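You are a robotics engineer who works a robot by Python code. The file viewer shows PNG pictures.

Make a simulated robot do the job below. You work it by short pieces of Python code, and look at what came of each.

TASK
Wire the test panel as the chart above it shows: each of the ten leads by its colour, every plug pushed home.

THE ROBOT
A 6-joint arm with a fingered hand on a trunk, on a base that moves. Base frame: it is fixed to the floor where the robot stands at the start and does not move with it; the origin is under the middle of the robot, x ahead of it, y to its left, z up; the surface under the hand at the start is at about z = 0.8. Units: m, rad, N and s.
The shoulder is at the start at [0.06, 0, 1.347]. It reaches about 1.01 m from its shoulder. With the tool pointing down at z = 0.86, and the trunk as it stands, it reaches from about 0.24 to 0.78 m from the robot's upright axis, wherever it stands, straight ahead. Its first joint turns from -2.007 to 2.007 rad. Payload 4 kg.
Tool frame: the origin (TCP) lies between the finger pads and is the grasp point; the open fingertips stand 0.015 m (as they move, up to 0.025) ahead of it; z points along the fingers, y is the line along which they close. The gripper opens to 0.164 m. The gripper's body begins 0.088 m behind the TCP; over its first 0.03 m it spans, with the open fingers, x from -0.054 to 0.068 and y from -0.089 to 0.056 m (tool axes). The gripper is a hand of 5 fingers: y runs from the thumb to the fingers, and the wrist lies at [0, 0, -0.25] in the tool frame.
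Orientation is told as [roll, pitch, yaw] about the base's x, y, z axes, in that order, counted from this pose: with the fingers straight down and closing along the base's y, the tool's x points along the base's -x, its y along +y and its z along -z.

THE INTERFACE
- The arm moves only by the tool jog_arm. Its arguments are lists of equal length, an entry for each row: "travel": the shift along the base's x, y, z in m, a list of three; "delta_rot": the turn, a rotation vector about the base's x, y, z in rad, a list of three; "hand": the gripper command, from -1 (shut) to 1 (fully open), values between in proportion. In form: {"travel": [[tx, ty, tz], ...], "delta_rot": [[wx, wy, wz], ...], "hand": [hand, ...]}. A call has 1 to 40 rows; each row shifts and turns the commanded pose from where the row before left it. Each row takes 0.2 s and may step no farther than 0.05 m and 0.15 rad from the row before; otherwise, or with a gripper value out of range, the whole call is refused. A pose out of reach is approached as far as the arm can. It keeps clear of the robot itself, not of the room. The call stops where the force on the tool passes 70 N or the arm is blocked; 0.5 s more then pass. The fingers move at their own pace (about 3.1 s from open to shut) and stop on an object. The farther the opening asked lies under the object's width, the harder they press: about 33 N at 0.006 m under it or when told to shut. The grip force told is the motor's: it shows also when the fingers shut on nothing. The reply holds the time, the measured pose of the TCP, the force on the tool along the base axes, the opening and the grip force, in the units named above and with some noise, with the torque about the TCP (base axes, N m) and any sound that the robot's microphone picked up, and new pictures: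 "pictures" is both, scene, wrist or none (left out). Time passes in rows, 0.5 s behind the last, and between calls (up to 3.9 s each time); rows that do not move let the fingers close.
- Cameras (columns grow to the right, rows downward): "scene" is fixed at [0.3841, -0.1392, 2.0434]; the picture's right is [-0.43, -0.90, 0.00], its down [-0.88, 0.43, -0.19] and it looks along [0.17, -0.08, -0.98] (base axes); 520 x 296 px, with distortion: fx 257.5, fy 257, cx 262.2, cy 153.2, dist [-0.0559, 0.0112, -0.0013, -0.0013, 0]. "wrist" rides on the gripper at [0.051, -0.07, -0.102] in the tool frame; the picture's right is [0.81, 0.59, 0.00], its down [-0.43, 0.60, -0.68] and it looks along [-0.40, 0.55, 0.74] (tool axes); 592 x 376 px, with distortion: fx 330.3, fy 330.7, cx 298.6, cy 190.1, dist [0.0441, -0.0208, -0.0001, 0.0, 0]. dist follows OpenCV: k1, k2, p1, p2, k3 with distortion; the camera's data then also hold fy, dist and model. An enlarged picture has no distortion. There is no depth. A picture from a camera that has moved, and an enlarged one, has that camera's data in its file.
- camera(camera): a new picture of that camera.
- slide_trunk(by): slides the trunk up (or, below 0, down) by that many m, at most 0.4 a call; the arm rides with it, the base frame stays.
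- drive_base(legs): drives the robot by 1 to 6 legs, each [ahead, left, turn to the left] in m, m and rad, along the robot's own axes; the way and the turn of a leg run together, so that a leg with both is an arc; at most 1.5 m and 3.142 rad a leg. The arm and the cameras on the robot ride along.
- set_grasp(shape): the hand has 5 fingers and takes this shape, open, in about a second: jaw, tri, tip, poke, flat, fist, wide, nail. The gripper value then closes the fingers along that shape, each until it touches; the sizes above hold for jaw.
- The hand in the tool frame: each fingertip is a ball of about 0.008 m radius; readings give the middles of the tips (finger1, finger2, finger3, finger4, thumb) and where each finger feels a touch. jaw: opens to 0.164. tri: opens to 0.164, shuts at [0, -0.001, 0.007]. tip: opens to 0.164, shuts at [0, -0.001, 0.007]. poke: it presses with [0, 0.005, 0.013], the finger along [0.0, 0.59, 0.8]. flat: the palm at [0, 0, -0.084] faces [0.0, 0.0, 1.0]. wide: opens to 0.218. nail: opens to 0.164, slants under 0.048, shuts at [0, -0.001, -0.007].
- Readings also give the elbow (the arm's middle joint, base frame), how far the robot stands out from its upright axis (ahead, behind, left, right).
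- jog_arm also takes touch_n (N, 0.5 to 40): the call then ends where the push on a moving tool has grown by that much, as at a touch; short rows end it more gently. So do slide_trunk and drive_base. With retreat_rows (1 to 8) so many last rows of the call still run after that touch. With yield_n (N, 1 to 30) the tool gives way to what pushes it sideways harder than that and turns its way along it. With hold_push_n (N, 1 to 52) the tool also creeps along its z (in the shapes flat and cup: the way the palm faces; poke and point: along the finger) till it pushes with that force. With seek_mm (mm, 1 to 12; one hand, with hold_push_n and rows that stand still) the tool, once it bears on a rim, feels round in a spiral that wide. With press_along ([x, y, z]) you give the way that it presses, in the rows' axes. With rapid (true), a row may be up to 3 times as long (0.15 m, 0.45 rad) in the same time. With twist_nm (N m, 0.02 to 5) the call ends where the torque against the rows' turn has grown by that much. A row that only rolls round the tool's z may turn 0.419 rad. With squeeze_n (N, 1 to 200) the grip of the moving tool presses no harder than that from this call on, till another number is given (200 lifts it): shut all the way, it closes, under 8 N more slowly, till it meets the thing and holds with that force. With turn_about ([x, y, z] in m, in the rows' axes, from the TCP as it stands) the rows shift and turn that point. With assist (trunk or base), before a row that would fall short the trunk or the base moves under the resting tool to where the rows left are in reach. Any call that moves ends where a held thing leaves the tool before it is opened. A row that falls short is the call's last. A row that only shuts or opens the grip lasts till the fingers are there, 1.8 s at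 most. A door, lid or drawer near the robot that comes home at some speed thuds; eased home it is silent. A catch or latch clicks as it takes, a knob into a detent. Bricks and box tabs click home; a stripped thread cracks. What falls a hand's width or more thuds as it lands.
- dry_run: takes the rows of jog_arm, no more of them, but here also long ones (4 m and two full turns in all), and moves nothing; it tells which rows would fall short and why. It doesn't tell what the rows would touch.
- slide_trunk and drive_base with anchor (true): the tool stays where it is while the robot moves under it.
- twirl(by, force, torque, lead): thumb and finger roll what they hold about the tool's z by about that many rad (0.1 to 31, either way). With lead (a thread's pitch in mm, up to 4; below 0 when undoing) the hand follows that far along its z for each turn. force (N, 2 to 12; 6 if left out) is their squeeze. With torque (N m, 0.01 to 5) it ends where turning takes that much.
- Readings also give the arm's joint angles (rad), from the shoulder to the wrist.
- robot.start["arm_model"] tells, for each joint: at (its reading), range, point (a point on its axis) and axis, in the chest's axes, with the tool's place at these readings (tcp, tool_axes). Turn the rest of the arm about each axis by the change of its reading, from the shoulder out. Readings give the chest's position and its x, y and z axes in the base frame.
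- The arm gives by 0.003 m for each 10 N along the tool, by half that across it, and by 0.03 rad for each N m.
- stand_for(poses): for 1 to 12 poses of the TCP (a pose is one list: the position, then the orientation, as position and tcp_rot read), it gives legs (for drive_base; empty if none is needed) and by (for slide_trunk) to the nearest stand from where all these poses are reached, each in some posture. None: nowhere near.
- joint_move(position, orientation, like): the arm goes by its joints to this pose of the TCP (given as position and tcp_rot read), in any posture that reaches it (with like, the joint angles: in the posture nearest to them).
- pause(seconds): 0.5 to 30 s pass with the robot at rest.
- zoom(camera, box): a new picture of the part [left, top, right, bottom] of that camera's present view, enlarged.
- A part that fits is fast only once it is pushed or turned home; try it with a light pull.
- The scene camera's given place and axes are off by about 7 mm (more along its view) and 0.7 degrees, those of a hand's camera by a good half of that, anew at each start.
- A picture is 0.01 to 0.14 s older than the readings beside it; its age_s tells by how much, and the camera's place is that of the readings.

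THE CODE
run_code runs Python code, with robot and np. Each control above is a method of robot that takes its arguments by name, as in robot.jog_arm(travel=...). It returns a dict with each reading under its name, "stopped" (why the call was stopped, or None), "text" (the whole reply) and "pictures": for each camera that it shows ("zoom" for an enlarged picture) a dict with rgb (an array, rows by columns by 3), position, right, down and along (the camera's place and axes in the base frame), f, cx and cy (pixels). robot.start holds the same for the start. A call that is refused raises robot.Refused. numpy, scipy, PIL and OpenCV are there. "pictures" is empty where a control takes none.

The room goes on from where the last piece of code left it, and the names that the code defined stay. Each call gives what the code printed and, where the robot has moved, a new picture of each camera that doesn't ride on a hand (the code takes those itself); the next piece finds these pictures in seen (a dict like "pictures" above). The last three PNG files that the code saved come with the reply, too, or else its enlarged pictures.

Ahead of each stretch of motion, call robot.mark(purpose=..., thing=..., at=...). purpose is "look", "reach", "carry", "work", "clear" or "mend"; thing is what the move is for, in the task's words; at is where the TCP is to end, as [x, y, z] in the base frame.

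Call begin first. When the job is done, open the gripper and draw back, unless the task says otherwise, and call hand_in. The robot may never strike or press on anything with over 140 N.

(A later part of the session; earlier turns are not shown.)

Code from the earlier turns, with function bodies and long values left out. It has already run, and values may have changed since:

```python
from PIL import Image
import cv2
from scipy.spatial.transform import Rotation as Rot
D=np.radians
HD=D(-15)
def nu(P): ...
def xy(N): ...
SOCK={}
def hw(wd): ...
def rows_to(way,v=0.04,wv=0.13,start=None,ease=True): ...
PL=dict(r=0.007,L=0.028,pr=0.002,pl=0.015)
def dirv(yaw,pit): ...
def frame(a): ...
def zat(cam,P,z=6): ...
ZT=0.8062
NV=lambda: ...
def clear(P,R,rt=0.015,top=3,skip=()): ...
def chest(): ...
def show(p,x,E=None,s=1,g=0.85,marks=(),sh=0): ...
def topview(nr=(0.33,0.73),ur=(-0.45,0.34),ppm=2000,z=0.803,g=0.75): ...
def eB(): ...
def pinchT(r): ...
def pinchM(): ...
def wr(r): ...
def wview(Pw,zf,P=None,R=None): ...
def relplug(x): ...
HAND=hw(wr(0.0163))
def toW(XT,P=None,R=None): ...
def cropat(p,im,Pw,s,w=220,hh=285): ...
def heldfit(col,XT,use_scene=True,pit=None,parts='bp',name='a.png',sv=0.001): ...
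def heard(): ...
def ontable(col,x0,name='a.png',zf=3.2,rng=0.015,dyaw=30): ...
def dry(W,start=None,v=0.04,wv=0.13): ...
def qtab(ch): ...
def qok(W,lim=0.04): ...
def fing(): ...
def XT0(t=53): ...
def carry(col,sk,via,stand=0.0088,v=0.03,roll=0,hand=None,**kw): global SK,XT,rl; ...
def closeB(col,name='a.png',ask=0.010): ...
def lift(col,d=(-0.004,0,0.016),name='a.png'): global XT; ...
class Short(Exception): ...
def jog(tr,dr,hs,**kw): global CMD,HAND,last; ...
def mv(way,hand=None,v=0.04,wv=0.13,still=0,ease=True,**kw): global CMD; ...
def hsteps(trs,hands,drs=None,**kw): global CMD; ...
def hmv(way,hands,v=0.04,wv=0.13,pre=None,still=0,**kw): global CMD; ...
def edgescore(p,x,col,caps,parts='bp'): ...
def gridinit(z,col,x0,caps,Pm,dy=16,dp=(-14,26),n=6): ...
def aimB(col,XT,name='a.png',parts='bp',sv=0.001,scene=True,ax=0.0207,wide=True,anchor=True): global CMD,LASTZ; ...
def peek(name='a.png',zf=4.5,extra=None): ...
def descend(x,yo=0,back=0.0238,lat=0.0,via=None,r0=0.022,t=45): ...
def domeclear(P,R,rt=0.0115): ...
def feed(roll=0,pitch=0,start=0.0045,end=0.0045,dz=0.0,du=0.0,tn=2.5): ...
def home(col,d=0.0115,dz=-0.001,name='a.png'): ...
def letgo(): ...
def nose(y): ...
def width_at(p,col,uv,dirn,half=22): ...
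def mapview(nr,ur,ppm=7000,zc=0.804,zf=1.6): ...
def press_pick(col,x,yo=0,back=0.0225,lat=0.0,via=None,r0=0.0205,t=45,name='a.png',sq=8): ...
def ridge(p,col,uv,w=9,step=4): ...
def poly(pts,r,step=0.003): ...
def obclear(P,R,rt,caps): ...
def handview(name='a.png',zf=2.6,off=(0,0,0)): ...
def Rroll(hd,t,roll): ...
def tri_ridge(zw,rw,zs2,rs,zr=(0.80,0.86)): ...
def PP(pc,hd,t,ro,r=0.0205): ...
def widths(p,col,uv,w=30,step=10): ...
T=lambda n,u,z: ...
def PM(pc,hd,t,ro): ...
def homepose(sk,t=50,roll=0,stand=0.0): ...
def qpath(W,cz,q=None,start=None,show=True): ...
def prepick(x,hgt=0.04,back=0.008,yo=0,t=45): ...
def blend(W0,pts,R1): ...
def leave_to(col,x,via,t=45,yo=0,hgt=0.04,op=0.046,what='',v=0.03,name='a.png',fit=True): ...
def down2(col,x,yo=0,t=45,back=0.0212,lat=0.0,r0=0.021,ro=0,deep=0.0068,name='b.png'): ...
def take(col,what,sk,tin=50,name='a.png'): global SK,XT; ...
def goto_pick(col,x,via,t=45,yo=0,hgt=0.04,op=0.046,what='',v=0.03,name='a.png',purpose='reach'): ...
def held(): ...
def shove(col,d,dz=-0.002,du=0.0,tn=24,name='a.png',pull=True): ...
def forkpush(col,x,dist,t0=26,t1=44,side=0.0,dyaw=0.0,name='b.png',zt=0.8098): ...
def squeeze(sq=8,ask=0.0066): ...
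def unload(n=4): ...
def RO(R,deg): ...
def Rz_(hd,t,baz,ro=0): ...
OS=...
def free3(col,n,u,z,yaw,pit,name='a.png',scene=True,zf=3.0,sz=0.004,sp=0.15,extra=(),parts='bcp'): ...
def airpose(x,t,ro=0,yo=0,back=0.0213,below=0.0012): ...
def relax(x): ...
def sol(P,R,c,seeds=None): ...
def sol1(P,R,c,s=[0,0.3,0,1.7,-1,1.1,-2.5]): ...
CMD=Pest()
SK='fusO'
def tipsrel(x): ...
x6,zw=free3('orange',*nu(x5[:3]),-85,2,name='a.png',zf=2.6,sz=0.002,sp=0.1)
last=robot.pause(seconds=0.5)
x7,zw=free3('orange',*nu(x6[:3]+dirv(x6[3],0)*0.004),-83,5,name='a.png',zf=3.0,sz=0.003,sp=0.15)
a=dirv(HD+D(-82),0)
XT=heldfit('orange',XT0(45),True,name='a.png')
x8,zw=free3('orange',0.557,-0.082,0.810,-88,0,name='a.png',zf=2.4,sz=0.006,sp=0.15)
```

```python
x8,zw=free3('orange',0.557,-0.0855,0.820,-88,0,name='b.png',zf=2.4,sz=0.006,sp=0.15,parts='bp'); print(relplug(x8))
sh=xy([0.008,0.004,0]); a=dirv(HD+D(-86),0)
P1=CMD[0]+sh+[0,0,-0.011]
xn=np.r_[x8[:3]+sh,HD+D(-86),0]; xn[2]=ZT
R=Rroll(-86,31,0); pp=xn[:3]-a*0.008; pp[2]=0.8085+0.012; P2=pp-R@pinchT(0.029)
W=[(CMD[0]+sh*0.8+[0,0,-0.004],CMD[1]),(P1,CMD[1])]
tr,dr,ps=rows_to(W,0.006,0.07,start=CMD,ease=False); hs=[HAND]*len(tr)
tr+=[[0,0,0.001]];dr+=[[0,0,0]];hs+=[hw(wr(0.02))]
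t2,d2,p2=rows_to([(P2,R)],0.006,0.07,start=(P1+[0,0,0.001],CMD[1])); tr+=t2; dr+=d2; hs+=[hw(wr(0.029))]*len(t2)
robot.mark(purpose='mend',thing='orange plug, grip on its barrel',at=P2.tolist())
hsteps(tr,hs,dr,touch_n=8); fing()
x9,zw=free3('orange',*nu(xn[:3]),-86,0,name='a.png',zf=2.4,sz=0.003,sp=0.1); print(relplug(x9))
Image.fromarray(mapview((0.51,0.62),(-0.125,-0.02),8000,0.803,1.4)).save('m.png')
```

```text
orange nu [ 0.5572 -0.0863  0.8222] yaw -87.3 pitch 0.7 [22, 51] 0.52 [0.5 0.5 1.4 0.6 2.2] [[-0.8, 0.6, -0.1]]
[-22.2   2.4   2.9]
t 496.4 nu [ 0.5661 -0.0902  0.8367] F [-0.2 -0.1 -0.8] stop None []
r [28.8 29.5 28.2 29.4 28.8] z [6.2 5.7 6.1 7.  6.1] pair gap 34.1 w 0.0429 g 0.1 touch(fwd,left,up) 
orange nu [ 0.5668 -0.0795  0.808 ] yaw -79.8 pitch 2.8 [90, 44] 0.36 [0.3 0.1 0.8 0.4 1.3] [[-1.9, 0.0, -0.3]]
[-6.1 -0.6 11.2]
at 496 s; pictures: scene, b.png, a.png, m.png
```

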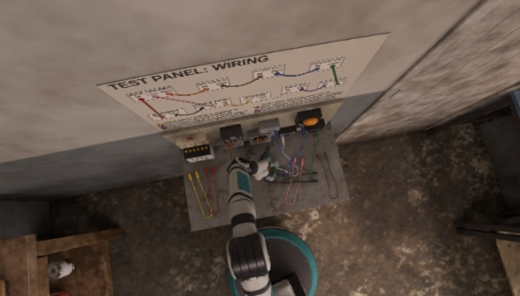

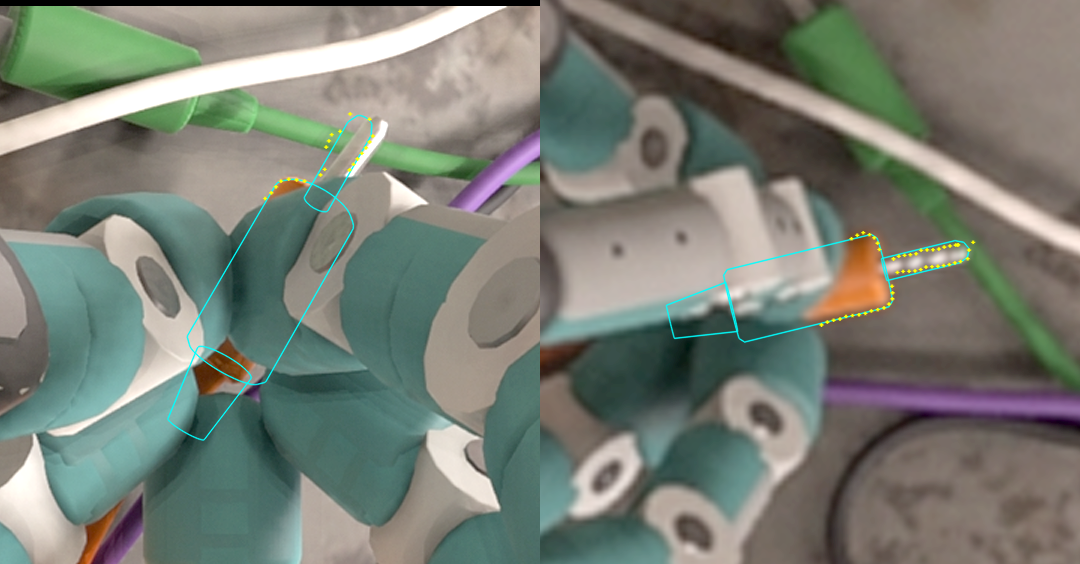

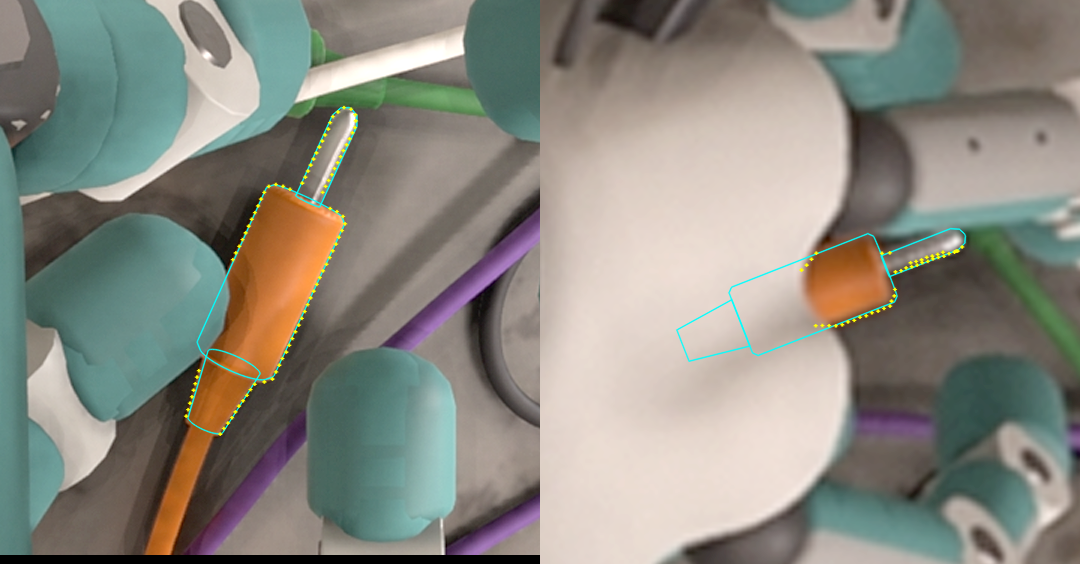

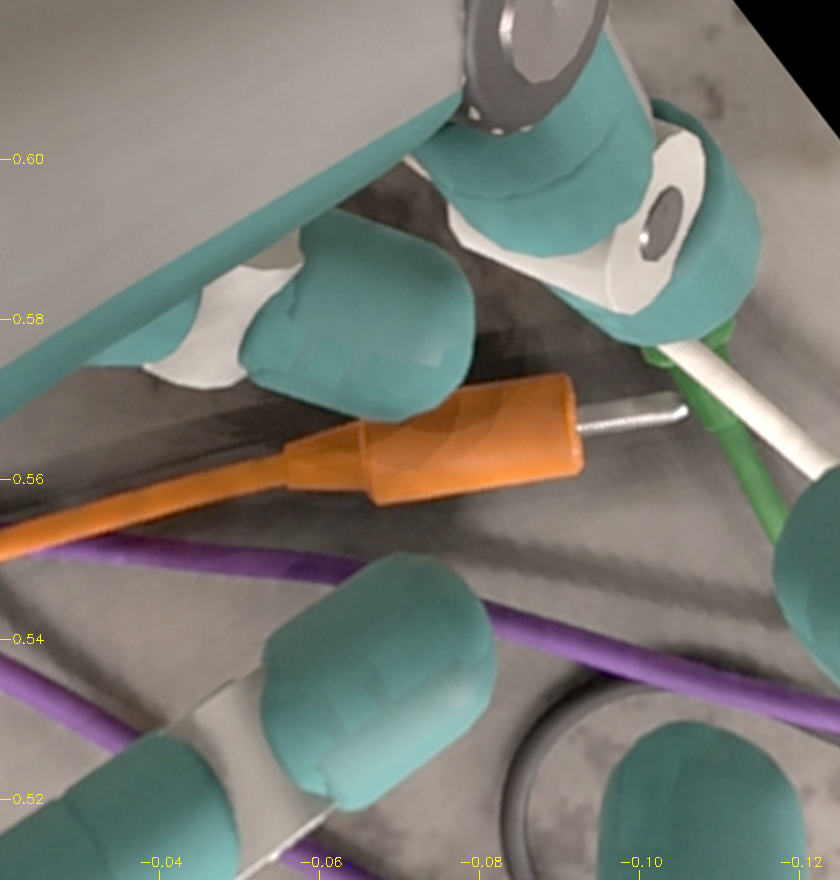

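```python
a=dirv(HD+D(-82),0); l=frame(a)[0]; R=Rroll(-82,31,1.5)
pp=x9[:3]-a*0.0065+l*0.0035; pp[2]=0.8085; tcp=pp-R@pinchT(0.0275)
tr,dr,ps=rows_to([(tcp+[0,0,0.008],R),(tcp+[0,0,0.002],R)],0.004,0.05,start=CMD,ease=False); tr+=[[0,0,-0.0025],[0,0,-0.002],[0,0,-0.0012]]; dr+=[[0,0,0]]*3
robot.mark(purpose='reach',thing='orange plug',at=tcp.tolist())
hsteps(tr,[hw(wr(0.0275))]*len(tr),dr,touch_n=12); fing()
x10,zw=free3('orange',*nu(x9[:3]+l*0.002),-81,0,name='a.png',zf=2.4,sz=0.002,sp=0.1); print(relplug(x10)); tipsrel(x10)
```

```text
t 498.3 nu [ 0.57  -0.087  0.824] F [-0.8  0.8  4.9] stop None []
r [27.4 27.3 26.6 26.3 27.7] z [5.8 6.5 5.8 5.6 7.1] pair gap 33.5 w 0.0393 g 0.1 touch(fwd,left,up) 4:[ 4.8 11.  -8.4]
orange nu [ 0.5673 -0.0784  0.8089] yaw -81.2 pitch -1.4 [105, 33] 0.24 [0.2 0.1 0.6 0.4 1.2] [[-1.1, -0.4, -0.1]]
[-5.7  1.8 -0.4]
1 [34.7  1.2 25.2] z 833.2
2 [ 18.3 -24.9  13.4] z 821.9
3 [ -5.9 -14.9  -1.1] z 808.0
4 [-5.4 18.6  0.1] z 809.1
5 [19.7 27.6 14.5] z 822.9
at 498 s; pictures: scene, a.png
```

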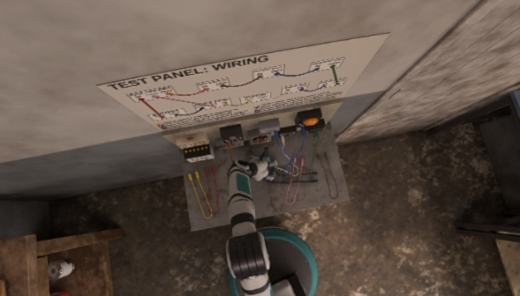

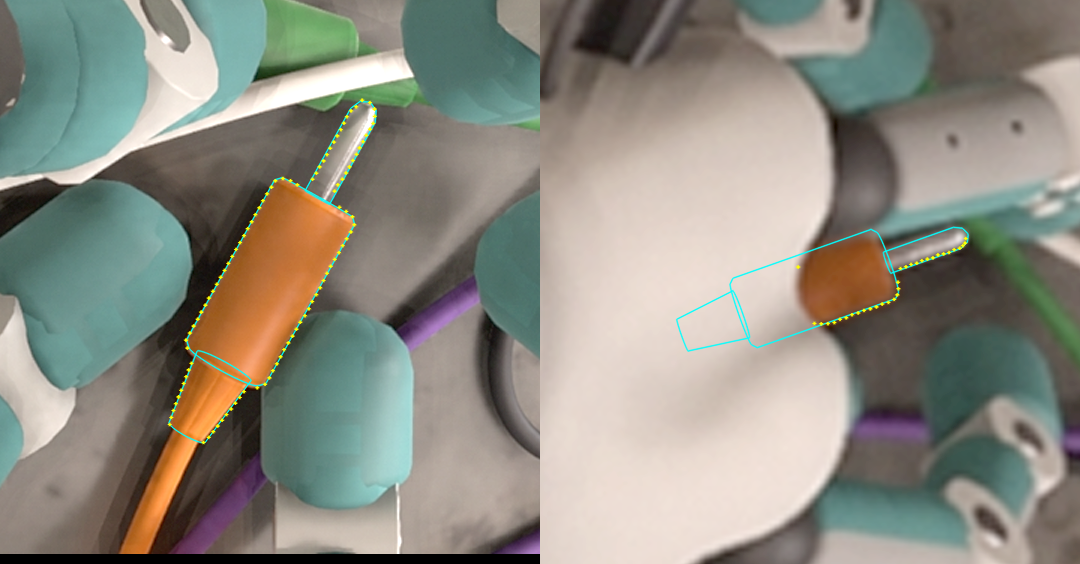

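```python
hsteps([[0,0,-0.001],[0,0,0],[0,0,0]],[hw(0.020)]*3,squeeze_n=8); fing(); ok=held(); handview('a.png')
```

```text
t 499.6 nu [ 0.5704 -0.0887  0.822 ] F [-0.5  0.4  1.4] stop None []
r [10.8 10.2 15.5 14.2 12. ] z [2.9 2.1 3.5 4.6 2.8] pair gap 21.7 w 0.0216 g 0.2 touch(fwd,left,up) 3:[ 1.8 -5.7  0.7] 4:[0.9 7.8 1.3]
at 500 s; pictures: scene, a.png
```

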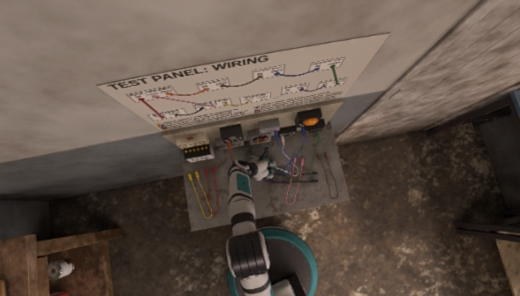

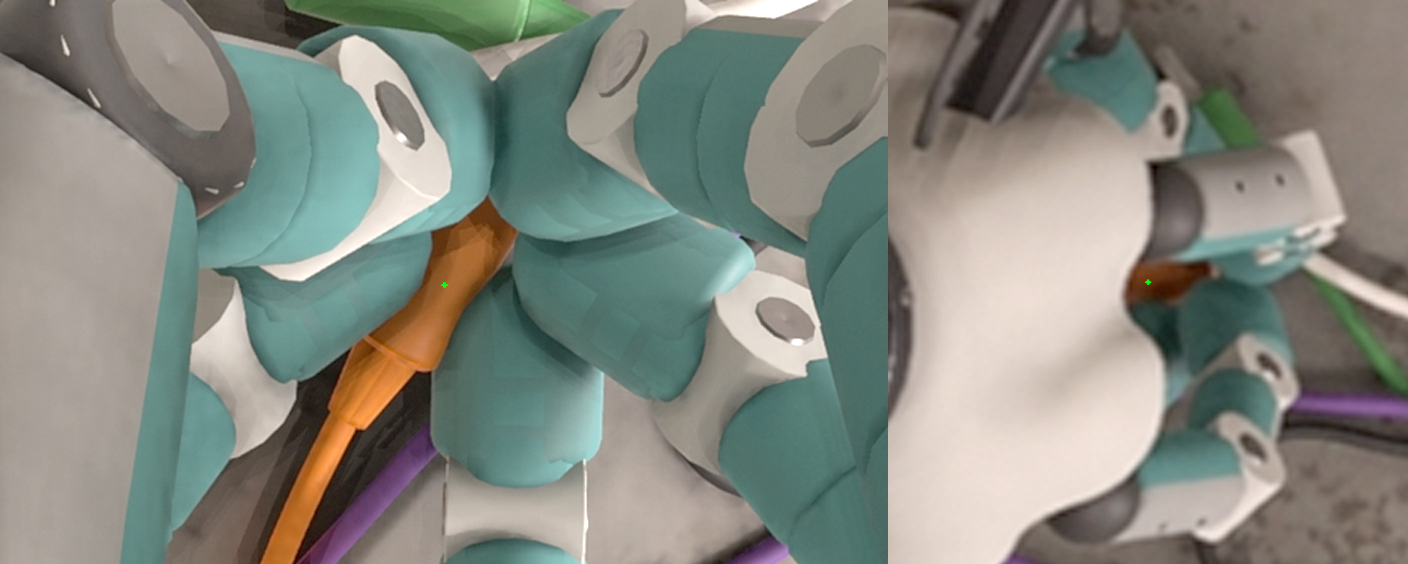

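```python
hsteps([[0,0,0]]*3,[hw(0.012)]*3,squeeze_n=8); fing(); ok=held(); handview('a.png')
```

```text
t 505.7 nu [ 0.5704 -0.0885  0.822 ] F [-0. -0. -0.] stop None []
r [ 9.4  8.9 14.  13.5 11.7] z [3.  2.6 4.9 4.7 3.6] pair gap 21.6 w 0.0175 g 8.3 touch(fwd,left,up) 3:[ 1.6 -6.5 -0.6] 4:[1.9 7.  0.3]
at 506 s; pictures: scene, a.png
```

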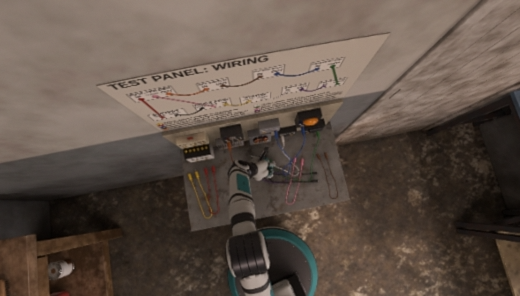

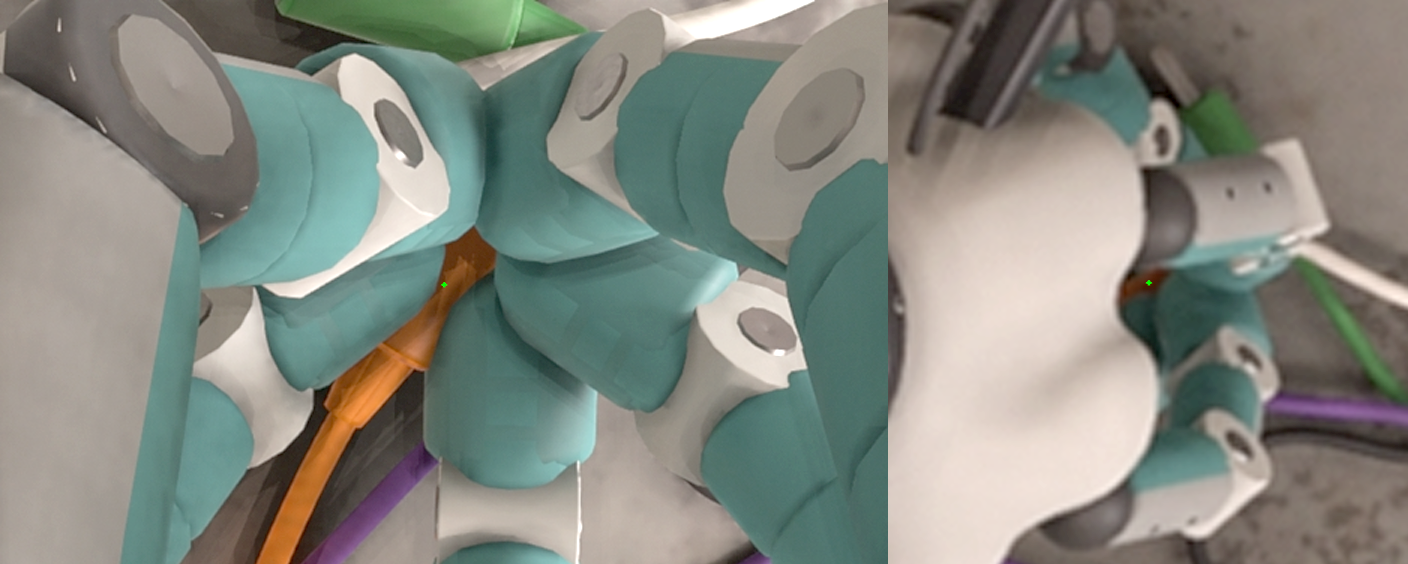

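```python
def PM_(pc,hd,t,ro=0): R=Rroll(hd,t,ro); return xy(pc)-R@pinchM(),R
print(nu(CMD[0]+CMD[1]@pinchM()))
W=[PM_([0.568,-0.072,0.816],-82,31,1),PM_([0.562,-0.062,0.835],-80,31),PM_([0.54,-0.04,0.865],-76,32),PM_([0.49,0.015,0.885],-62,33),PM_([0.465,0.085,0.885],-45,34),PM_([0.48,0.145,0.875],-28,34)]
W2=[PM_([0.54,0.14,0.84],-20,33),PM_([0.575,0.135,0.81],-15,32)]
qpath(W+W2,chest()[2]); print([obclear(P,R,0.012,OS) for P,R in W+W2]); print([clear(P,R,0.012,1) for P,R in W2])
if qok(W):
    robot.mark(purpose='carry',thing='orange plug, out from under the purple lead',at=W[-1][0].tolist())
    mv(W[:4],v=0.016,wv=0.08); fing(); held()
    Image.fromarray(topview((0.38,0.68),(-0.2,0.25),2800)).save('t.png'); handview('a.png',1.2)
```

```text
[ 0.5695 -0.0838  0.8135]
    [ 0.19  0.92  0.    1.63 -0.87  0.73 -2.19] min|q6| 0.73
    [ 0.17  0.87  0.    1.67 -0.85  0.75 -2.24] min|q6| 0.74
    [ 0.12  0.76  0.    1.79 -0.9   0.74 -2.21] min|q6| 0.74
    [-0.01  0.6   0.    2.05 -1.07  0.65 -2.13] min|q6| 0.65
    [-0.16  0.54  0.    2.17 -1.28  0.57 -2.04] min|q6| 0.57
    [-0.23  0.58  0.    2.16 -1.49  0.48 -2.05] min|q6| 0.48
    [-0.13  0.72  0.    2.   -1.65  0.37 -2.1 ] min|q6| 0.37
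    [-0.07  0.83  0.    1.88 -1.74  0.3  -2.15] min|q6| 0.3
[(10.9, 'wrist'), (16.1, 'wrist'), (11.1, 'palm'), (22.6, 'f5.2'), (32.4, 'f5.0'), (46.6, 'f2.0'), (11.5, 'f2.2'), (15.3, 'f2.2')]
[[(28.4, 'table', 'f3.0')], [(-1.6, 'table', 'f3.0')]]
t 508.6 nu [0.4926 0.012  0.8931] err [ 0.1  0.8 -0.5] F [-0.5 -0.6 -0.2] stop None []
r [ 9.4  8.9 14.  13.  11.7] z [3.  2.6 4.9 4.5 3.6] pair gap 21.0 w 0.0175 g 8.2 touch(fwd,left,up) 3:[ 2.1 -7.   0.5] 4:[2.5 6.8 0.4]
at 509 s; pictures: scene, t.png, a.png
```

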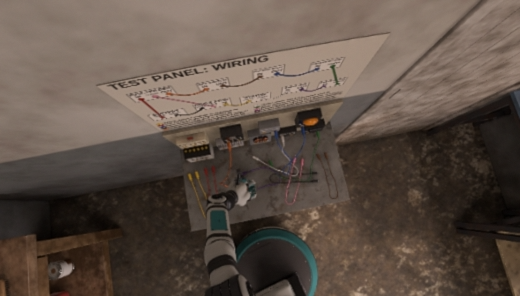

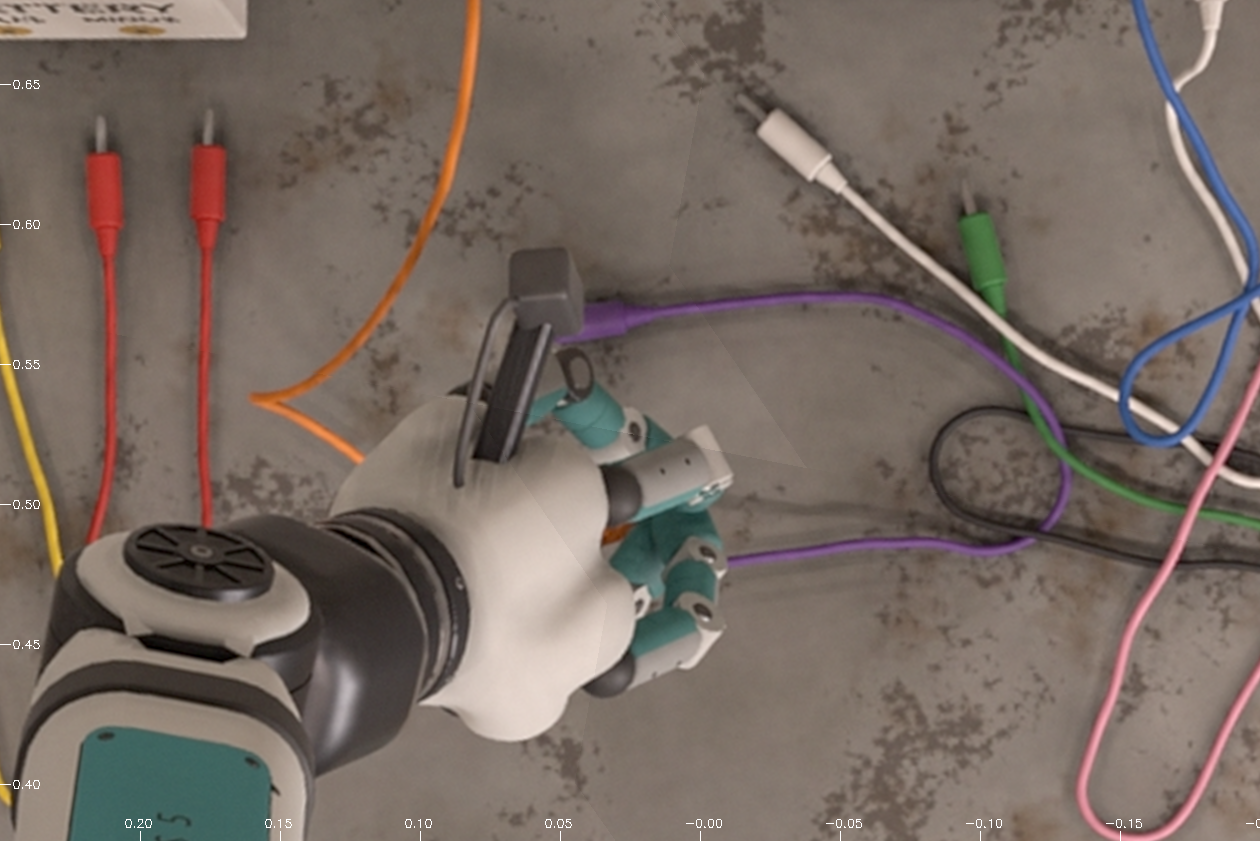

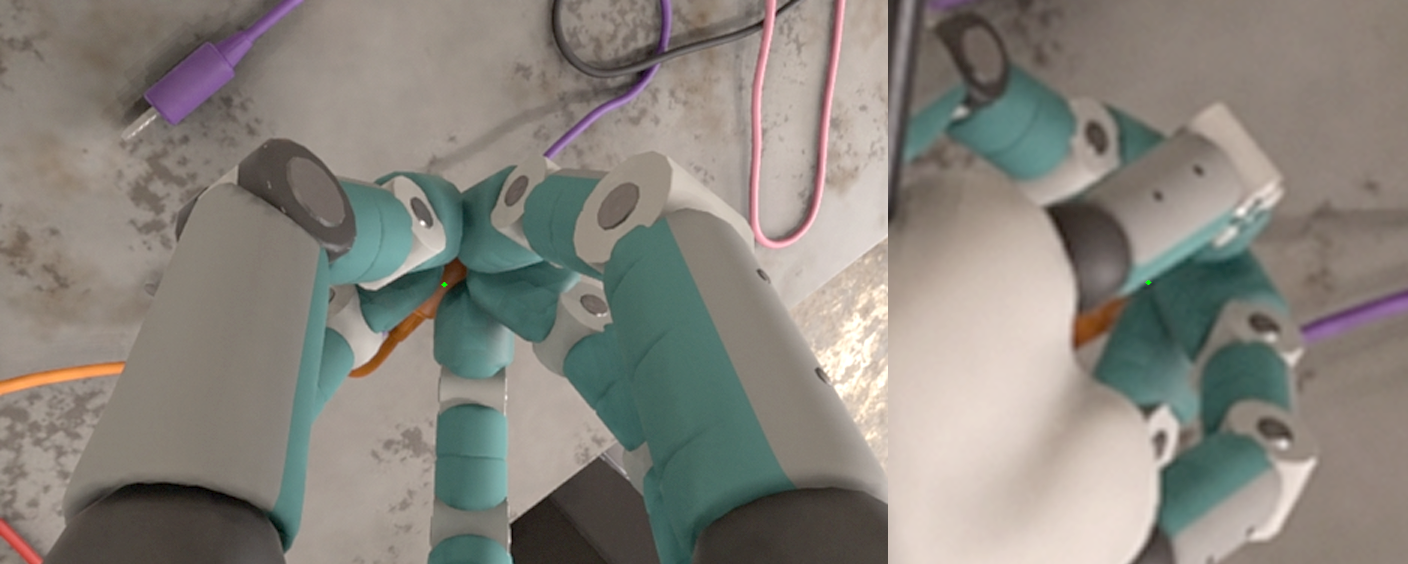

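```python
W=[PM_([0.47,0.07,0.875],-55,33),PM_([0.455,0.13,0.86],-45,33)]
if qok(W):
    mv(W,v=0.016,wv=0.08); fing(); held()
    Image.fromarray(topview((0.36,0.68),(-0.2,0.3),2600)).save('t.png'); handview('a.png',1.0)
```

```text
t 511.0 nu [0.4587 0.1273 0.8688] err [-0.  -0.1  0.3] F [ 0.  -0.5 -1.1] stop None []
r [ 9.4  8.9 14.  13.  11.7] z [3.  2.6 4.9 4.5 3.6] pair gap 21.0 w 0.0175 g 7.9 touch(fwd,left,up) 3:[ 1.4 -6.2  0.3] 4:[1.9 7.6 0.4]
at 511 s; pictures: scene, t.png, a.png
```

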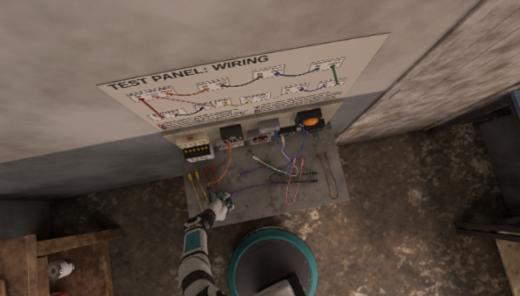

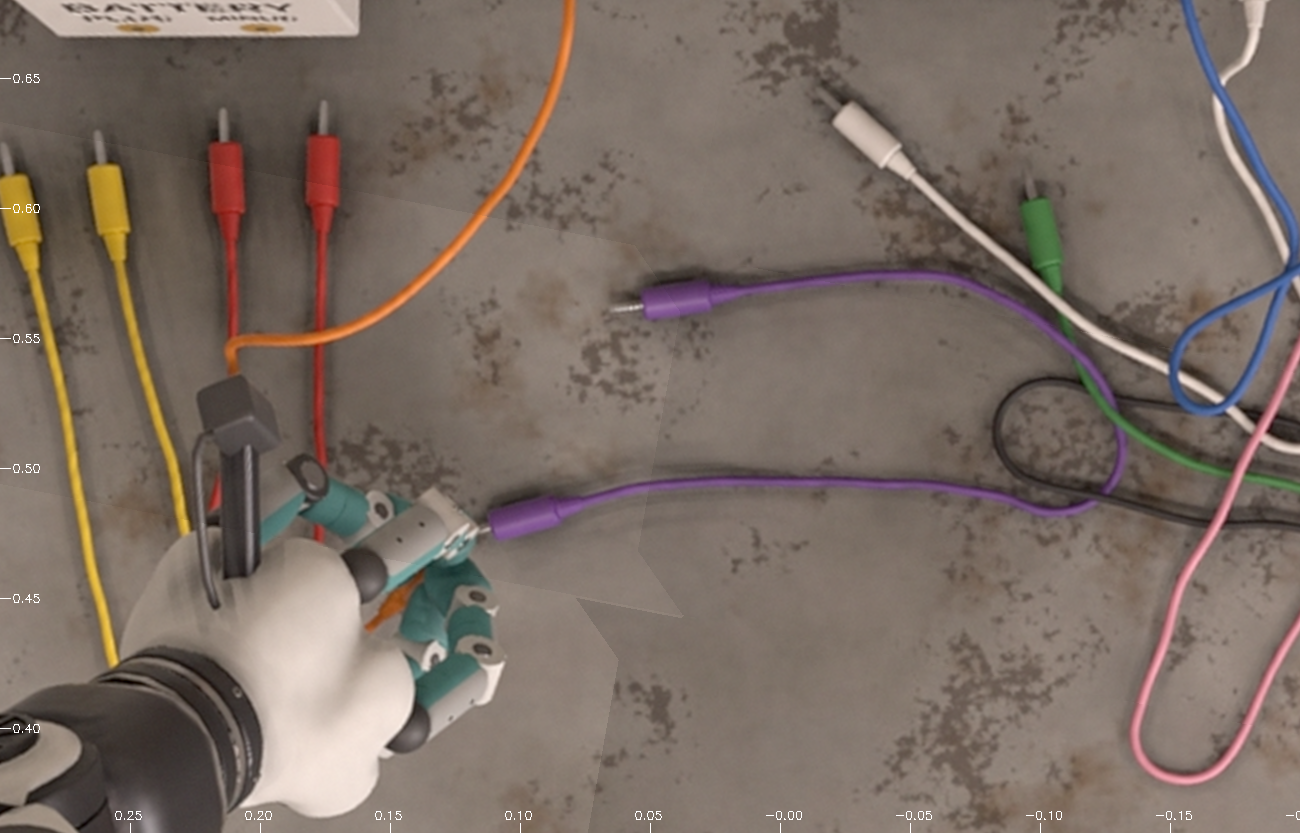

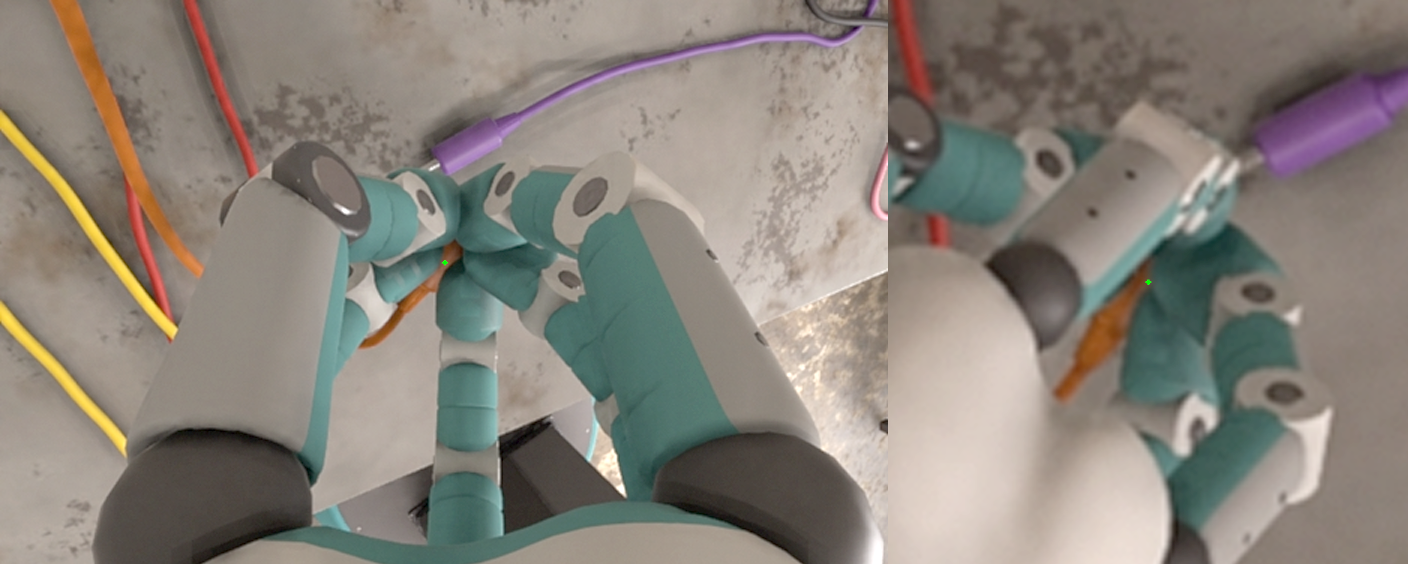

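```python
Pm=CMD[0]+CMD[1]@pinchM(); z=wview(Pm+CMD[1]@np.array([0.005,0,0.01]),2.2)
ims=[]
for t,bk in ((33,0.0),(45,0.009),(50,0.009),(55,0.009),(50,0.006),(55,0.006)):
    a=-eB()*np.cos(D(t))+np.array([0,0,np.sin(D(t))]); xx=toW(np.r_[pinchM()+a*bk,a])
    im=show(z,xx,None,1.5,None); im=np.ascontiguousarray(cropat(z,im,Pm+CMD[1]@np.array([0.005,0,0.012]),1.5,230,260)); cv2.putText(im,'t%d b%d'%(t,bk*1000),(5,20),0,0.7,(255,255,0),2); ims.append(im)
Image.fromarray(np.vstack([np.hstack(ims[:3]),np.hstack(ims[3:])])).save('a.png'); print(PL)
```

```text
{'r': 0.0059, 'L': 0.025, 'pr': 0.0018, 'pl': 0.0138}
at 511 s; pictures: a.png
```

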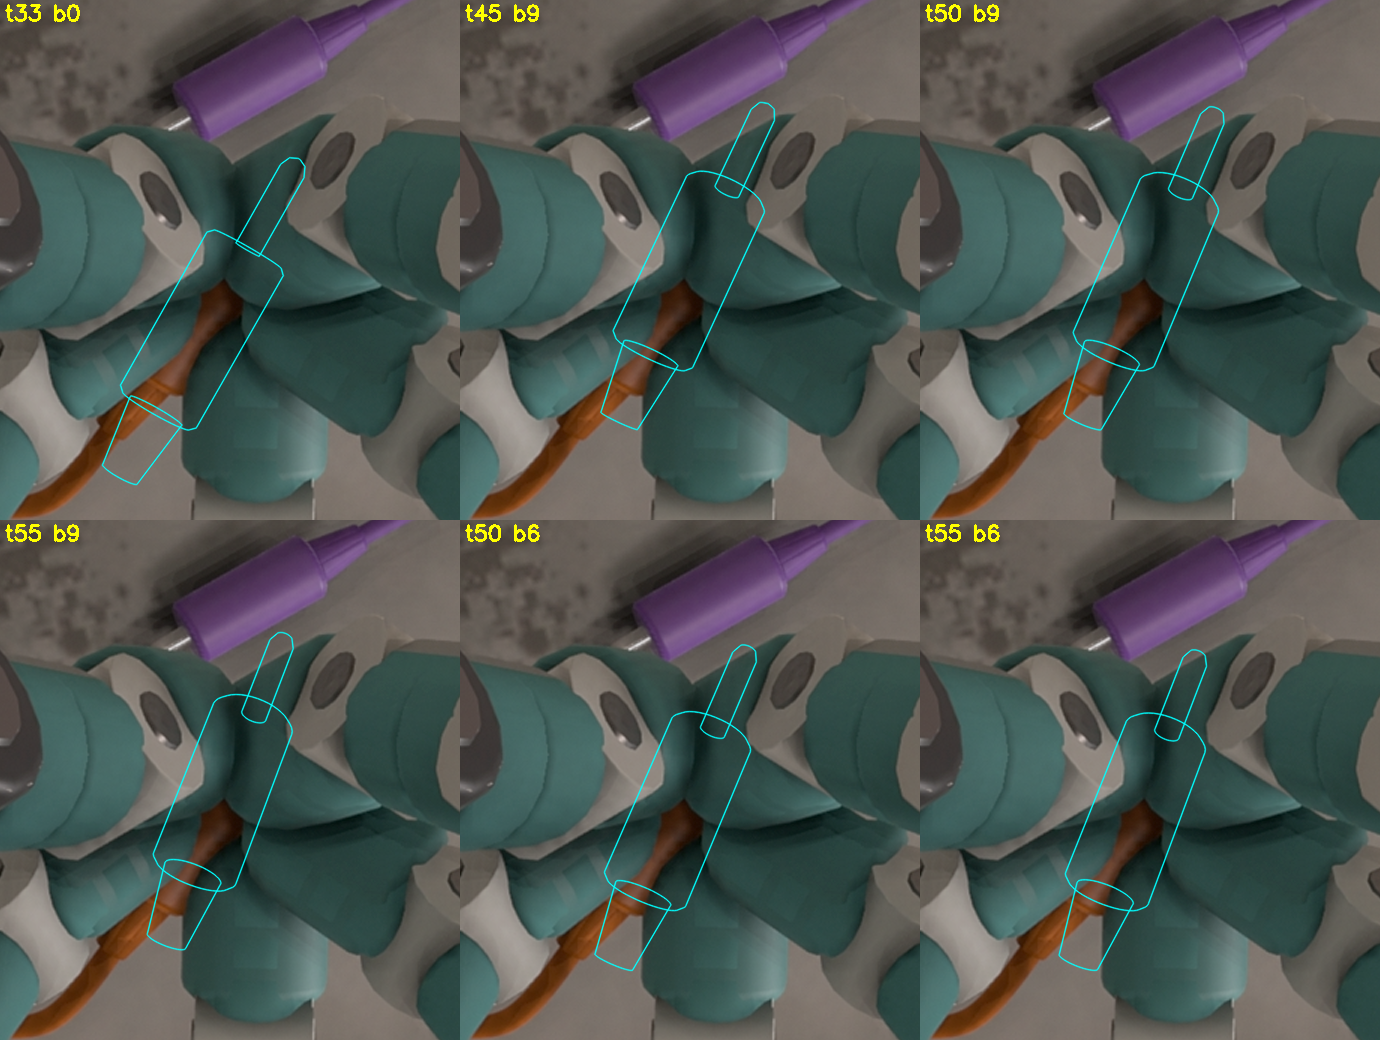

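```python
zs=zat('scene',Pm,6); ims=[]
for t,yw,bk,up in ((33,0,0.002,0),(20,0,0.002,0),(25,-8,0.002,0),(15,-8,0.002,0)):
    R_=Rot.from_rotvec([0,0,D(yw)]).as_matrix(); a=CMD[1]@(-eB()*np.cos(D(t))+np.array([0,0,np.sin(D(t))])); a=R_@a
    xx=np.r_[Pm+a*bk,np.arctan2(a[1],a[0]),np.arcsin(a[2])]
    i1=np.ascontiguousarray(cropat(z,show(z,xx,None,2.2,0.75),Pm-a*0.012,2.2,170,200)); i2=cropat(zs,show(zs,xx,None,6,0.85),Pm-a*0.012,6,170,200)
    cv2.putText(i1,'t%d y%d'%(t,yw),(5,20),0,0.7,(255,255,0),2); ims.append(np.vstack([i1,i2]))
Image.fromarray(np.hstack(ims)).save('a.png')
```

```text
at 511 s; pictures: a.png
```

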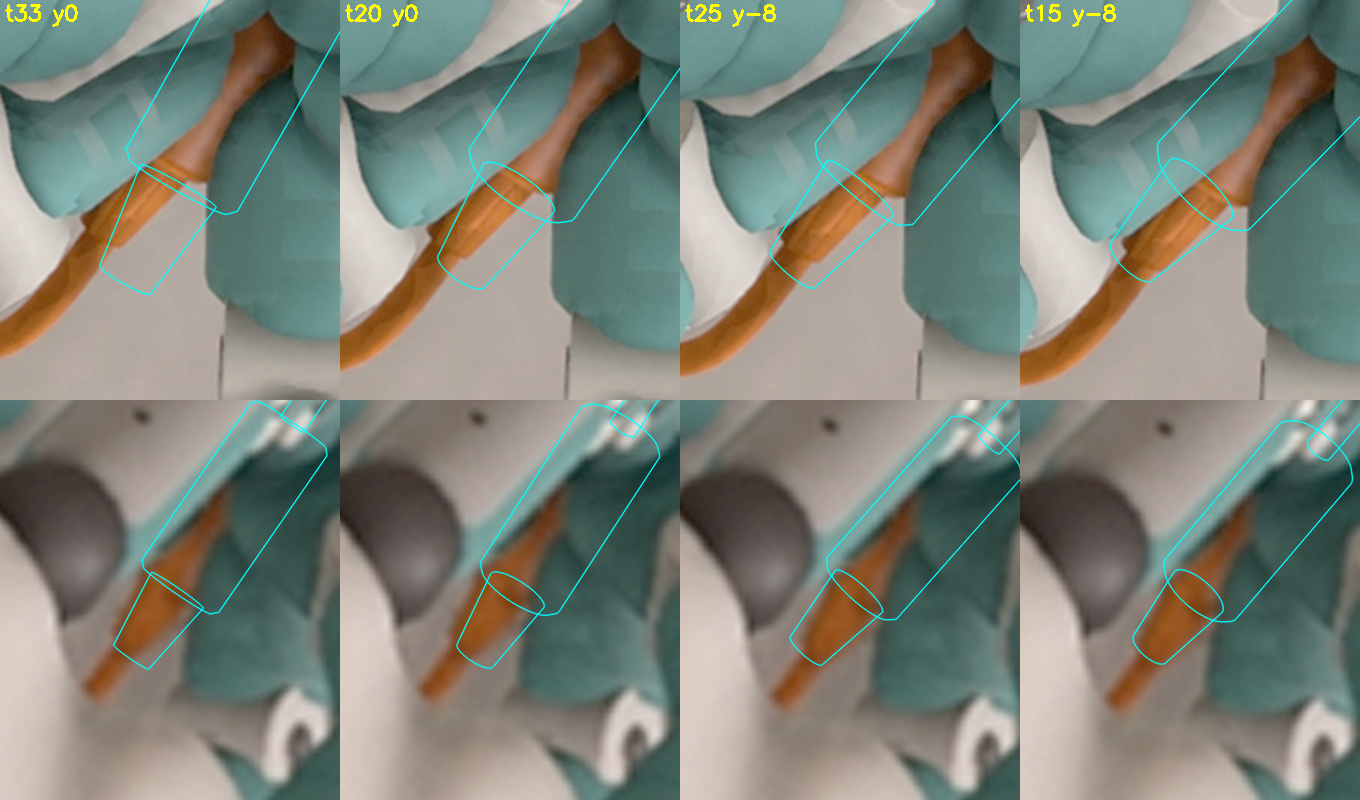

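```python
hd=-70; pc=np.array([0.428,0.092,0.8115]); an=nu(dirv(HD+D(hd-4),0))
W=[PM_(pc+[0.006,0.012,0.022],hd+6,35),PM_(pc+[0,0,0.004],hd,37),PM_(pc,hd,37)]
tr,dr,ps=rows_to(W,0.012,0.08,start=CMD); hs=[HAND]*len(tr)
P1,R1=W[-1]; tr+=[[0,0,0.0035]]; dr+=[[0,0,0]]; hs+=[hw(wr(0.025))]
pp=pc-an*0.024; pp[2]=0.8195; W2=[PP(pp,hd-4,44,1,0.025)]
t2,d2,p2=rows_to(W2,0.008,0.06,start=(P1+[0,0,0.0035],R1)); tr+=t2; dr+=d2; hs+=[hw(wr(0.025))]*len(t2)
if qok(W+W2):
    robot.mark(purpose='carry',thing='orange plug, onto clear table',at=P1.tolist())
    hsteps(tr,hs,dr); fing()
    x,im=ontable('orange',np.r_[xy([pc[0],pc[1],ZT]),HD+D(hd-6),0],'a.png',rng=0.01,dyaw=25); print(relplug(x))
    Image.fromarray(topview((0.34,0.68),(-0.05,0.3),2600)).save('t.png')
```

```text
t 514.0 nu [0.4244 0.1058 0.8388] F [-0.5  0.2 -0.6] stop None []
r [25.1 25.  25.7 25.5 24.2] z [6.5 6.8 6.9 5.8 6.7] pair gap 30.7 w 0.0338 g 0.0 touch(fwd,left,up) 
orange nu [0.4292 0.0917 0.8063] d [ 1.2 -0.3  0.1] yaw -116.8 pitch -0.3 [50] 0.33 [0.1 0.1 0.4 0.3 1.6]
[-18.5 -17.2  13.7]
at 515 s; pictures: scene, a.png, t.png
```

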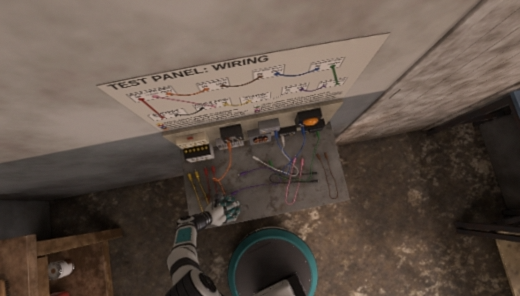

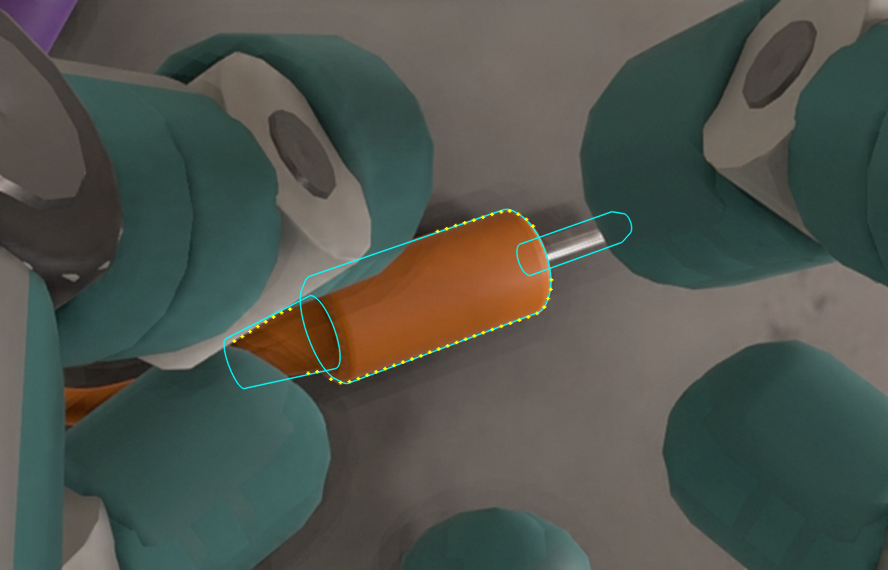

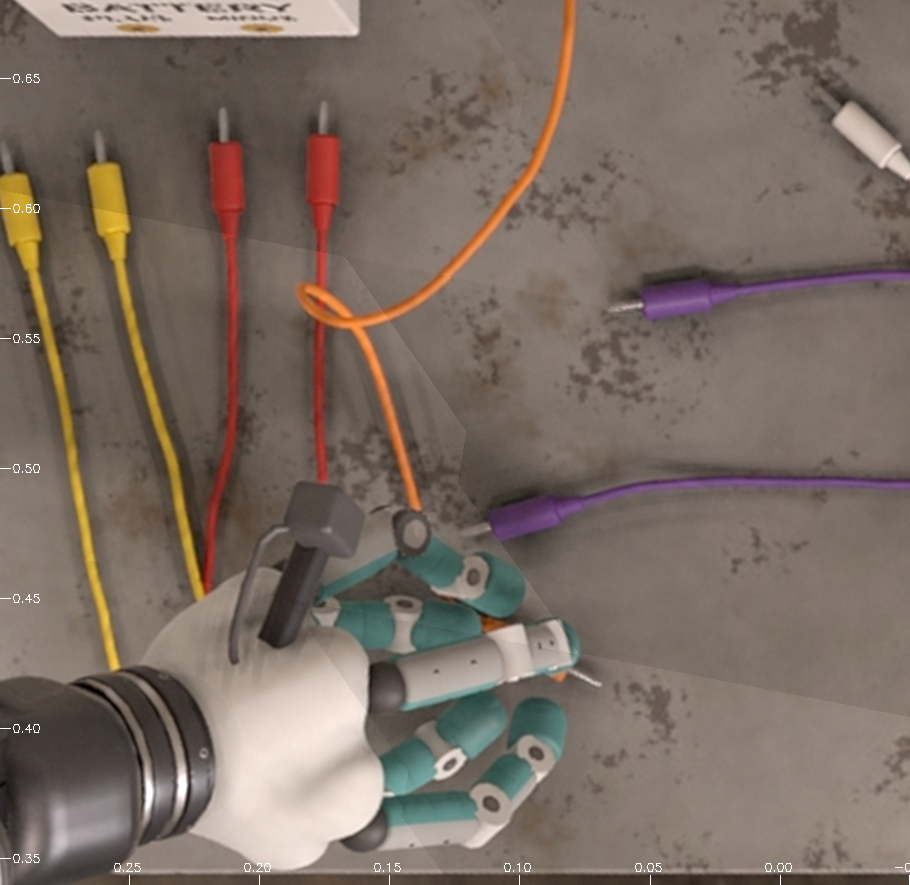

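```python
def forkpush(col,x,dist,t0=26,t1=44,side=0.0,dyaw=0.0,name='b.png',zt=0.8098,ro=1.0,deep=0.0095,pre=()):
    hd=np.degrees(x[3]-HD); a=dirv(x[3],0); l=frame(a)[0]; p0=nu(x[:3]-a*0.0222); p0[2]=zt; an,ln=nu(a),nu(l)
    W0=list(pre)+[PP(p0+[0,0,0.014]-an*0.001,hd,t0,0,0.0205)]
    W=[PP(p0+[0,0,0.003],hd,t0,0,0.0195),PP(p0,hd,t0,0,0.0195)]
    p1=p0+an*(dist+0.0026)+ln*side
    W2=[PP(p0+an*0.004,hd,t0,0,0.0165),PP(p0+(p1-p0)*0.7,hd+dyaw*0.7,t0+4,0,0.0165),PP(p1,hd+dyaw,t1-4,ro,0.0165)]
    p2_=p1-an*0.0012; W3=[PP(p2_+[0,0,-0.005],hd+dyaw,t1,ro,0.021),PP(p2_+[0,0,-deep],hd+dyaw,t1,ro,0.021)]
    if not qok(W0+W+W2+W3): return False,x
    tr,dr,ps=rows_to(W0,0.012,0.13,start=CMD,ease=False); hs=[hw(wr(0.0205))]*len(tr)
    t1_,d1,ps=rows_to(W,0.006,0.07,start=ps[-1],ease=False); tr+=t1_; dr+=d1; hs+=[hw(wr(0.0205))]*len(t1_)
    t2,d2,p2=rows_to(W2,0.005,0.06,start=ps[-1],ease=False); tr+=t2; dr+=d2; hs+=[hw(wr(0.0165))]*len(t2)
    t3,d3,p3=rows_to(W3,0.0022,0.06,start=p2[-1],ease=False); tr+=t3; dr+=d3; hs+=[hw(wr(0.021))]*len(t3)
    hsteps(tr,hs,dr,touch_n=16); fing()
    x0=np.r_[x[:3]+a*dist+l*side,x[3]+D(dyaw),0]; x1,i1=ontable(col,x0,name,zf=2.4,rng=0.008,dyaw=12); rp=relplug(x1); print('rel',rp,'Fz',last['contact_force'][2])
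    ok=last['contact_force'][2]>4.5 and abs(rp[1])<2.2 and -22.3<rp[0]<-17.8 and rp[2]<6 and abs(x1[3]-x0[3])<D(8)
    if not ok: print('NOT AS PLANNED')
    return ok,x1
qpath([PP([0.44,0.11,0.825],-117,26,0),PP([0.428,0.088,0.81],-114,44,1)],chest()[2])
robot.mark(purpose='reach',thing='orange plug',at=xy([0.425,0.085,0.822]).tolist())
ok,x1=forkpush('orange',x,0.026,dyaw=2,pre=[(CMD[0]+[0,0,0.005],CMD[1])]); tipsrel(x1)
Image.fromarray(topview((0.34,0.68),(-0.05,0.3),2600)).save('t.png')
```

```text
[-0.1   0.82  0.    1.77 -0.38  0.94 -1.72] min|q6| 0.92
    [-0.17  0.99  0.    1.62 -0.53  1.2  -1.61] min|q6| 0.98
t 519.2 nu [0.4247 0.0824 0.8219] F [ 1.8  3.1 12.3] stop None []
r [20.9 21.5 17.5 17.8 20.4] z [5.9 5.7 4.7 5.  7.2] pair gap 22.8 w 0.0254 g 0.1 touch(fwd,left,up) 3:[-18.7 -21.4  -9.7] 4:[ -0.3  10.9 -10. ]
orange nu [0.4191 0.0699 0.8069] d [1.6 1.4 0.6] yaw -114.8 pitch -2.6 [30] 0.25 [0.2 0.1 0.4 0.7 1.5]
rel [-20.    0.2   2.2] Fz 12.3
1 [ 4.3  0.2 25.7] z 832.3
2 [ -5.5 -20.5  15. ] z 822.1
3 [-20.  -11.2   1.4] z 809.2
4 [-20.1  11.6   1.5] z 809.3
5 [-4.7 19.3 14.7] z 821.8
at 519 s; pictures: scene, b.png, t.png
```

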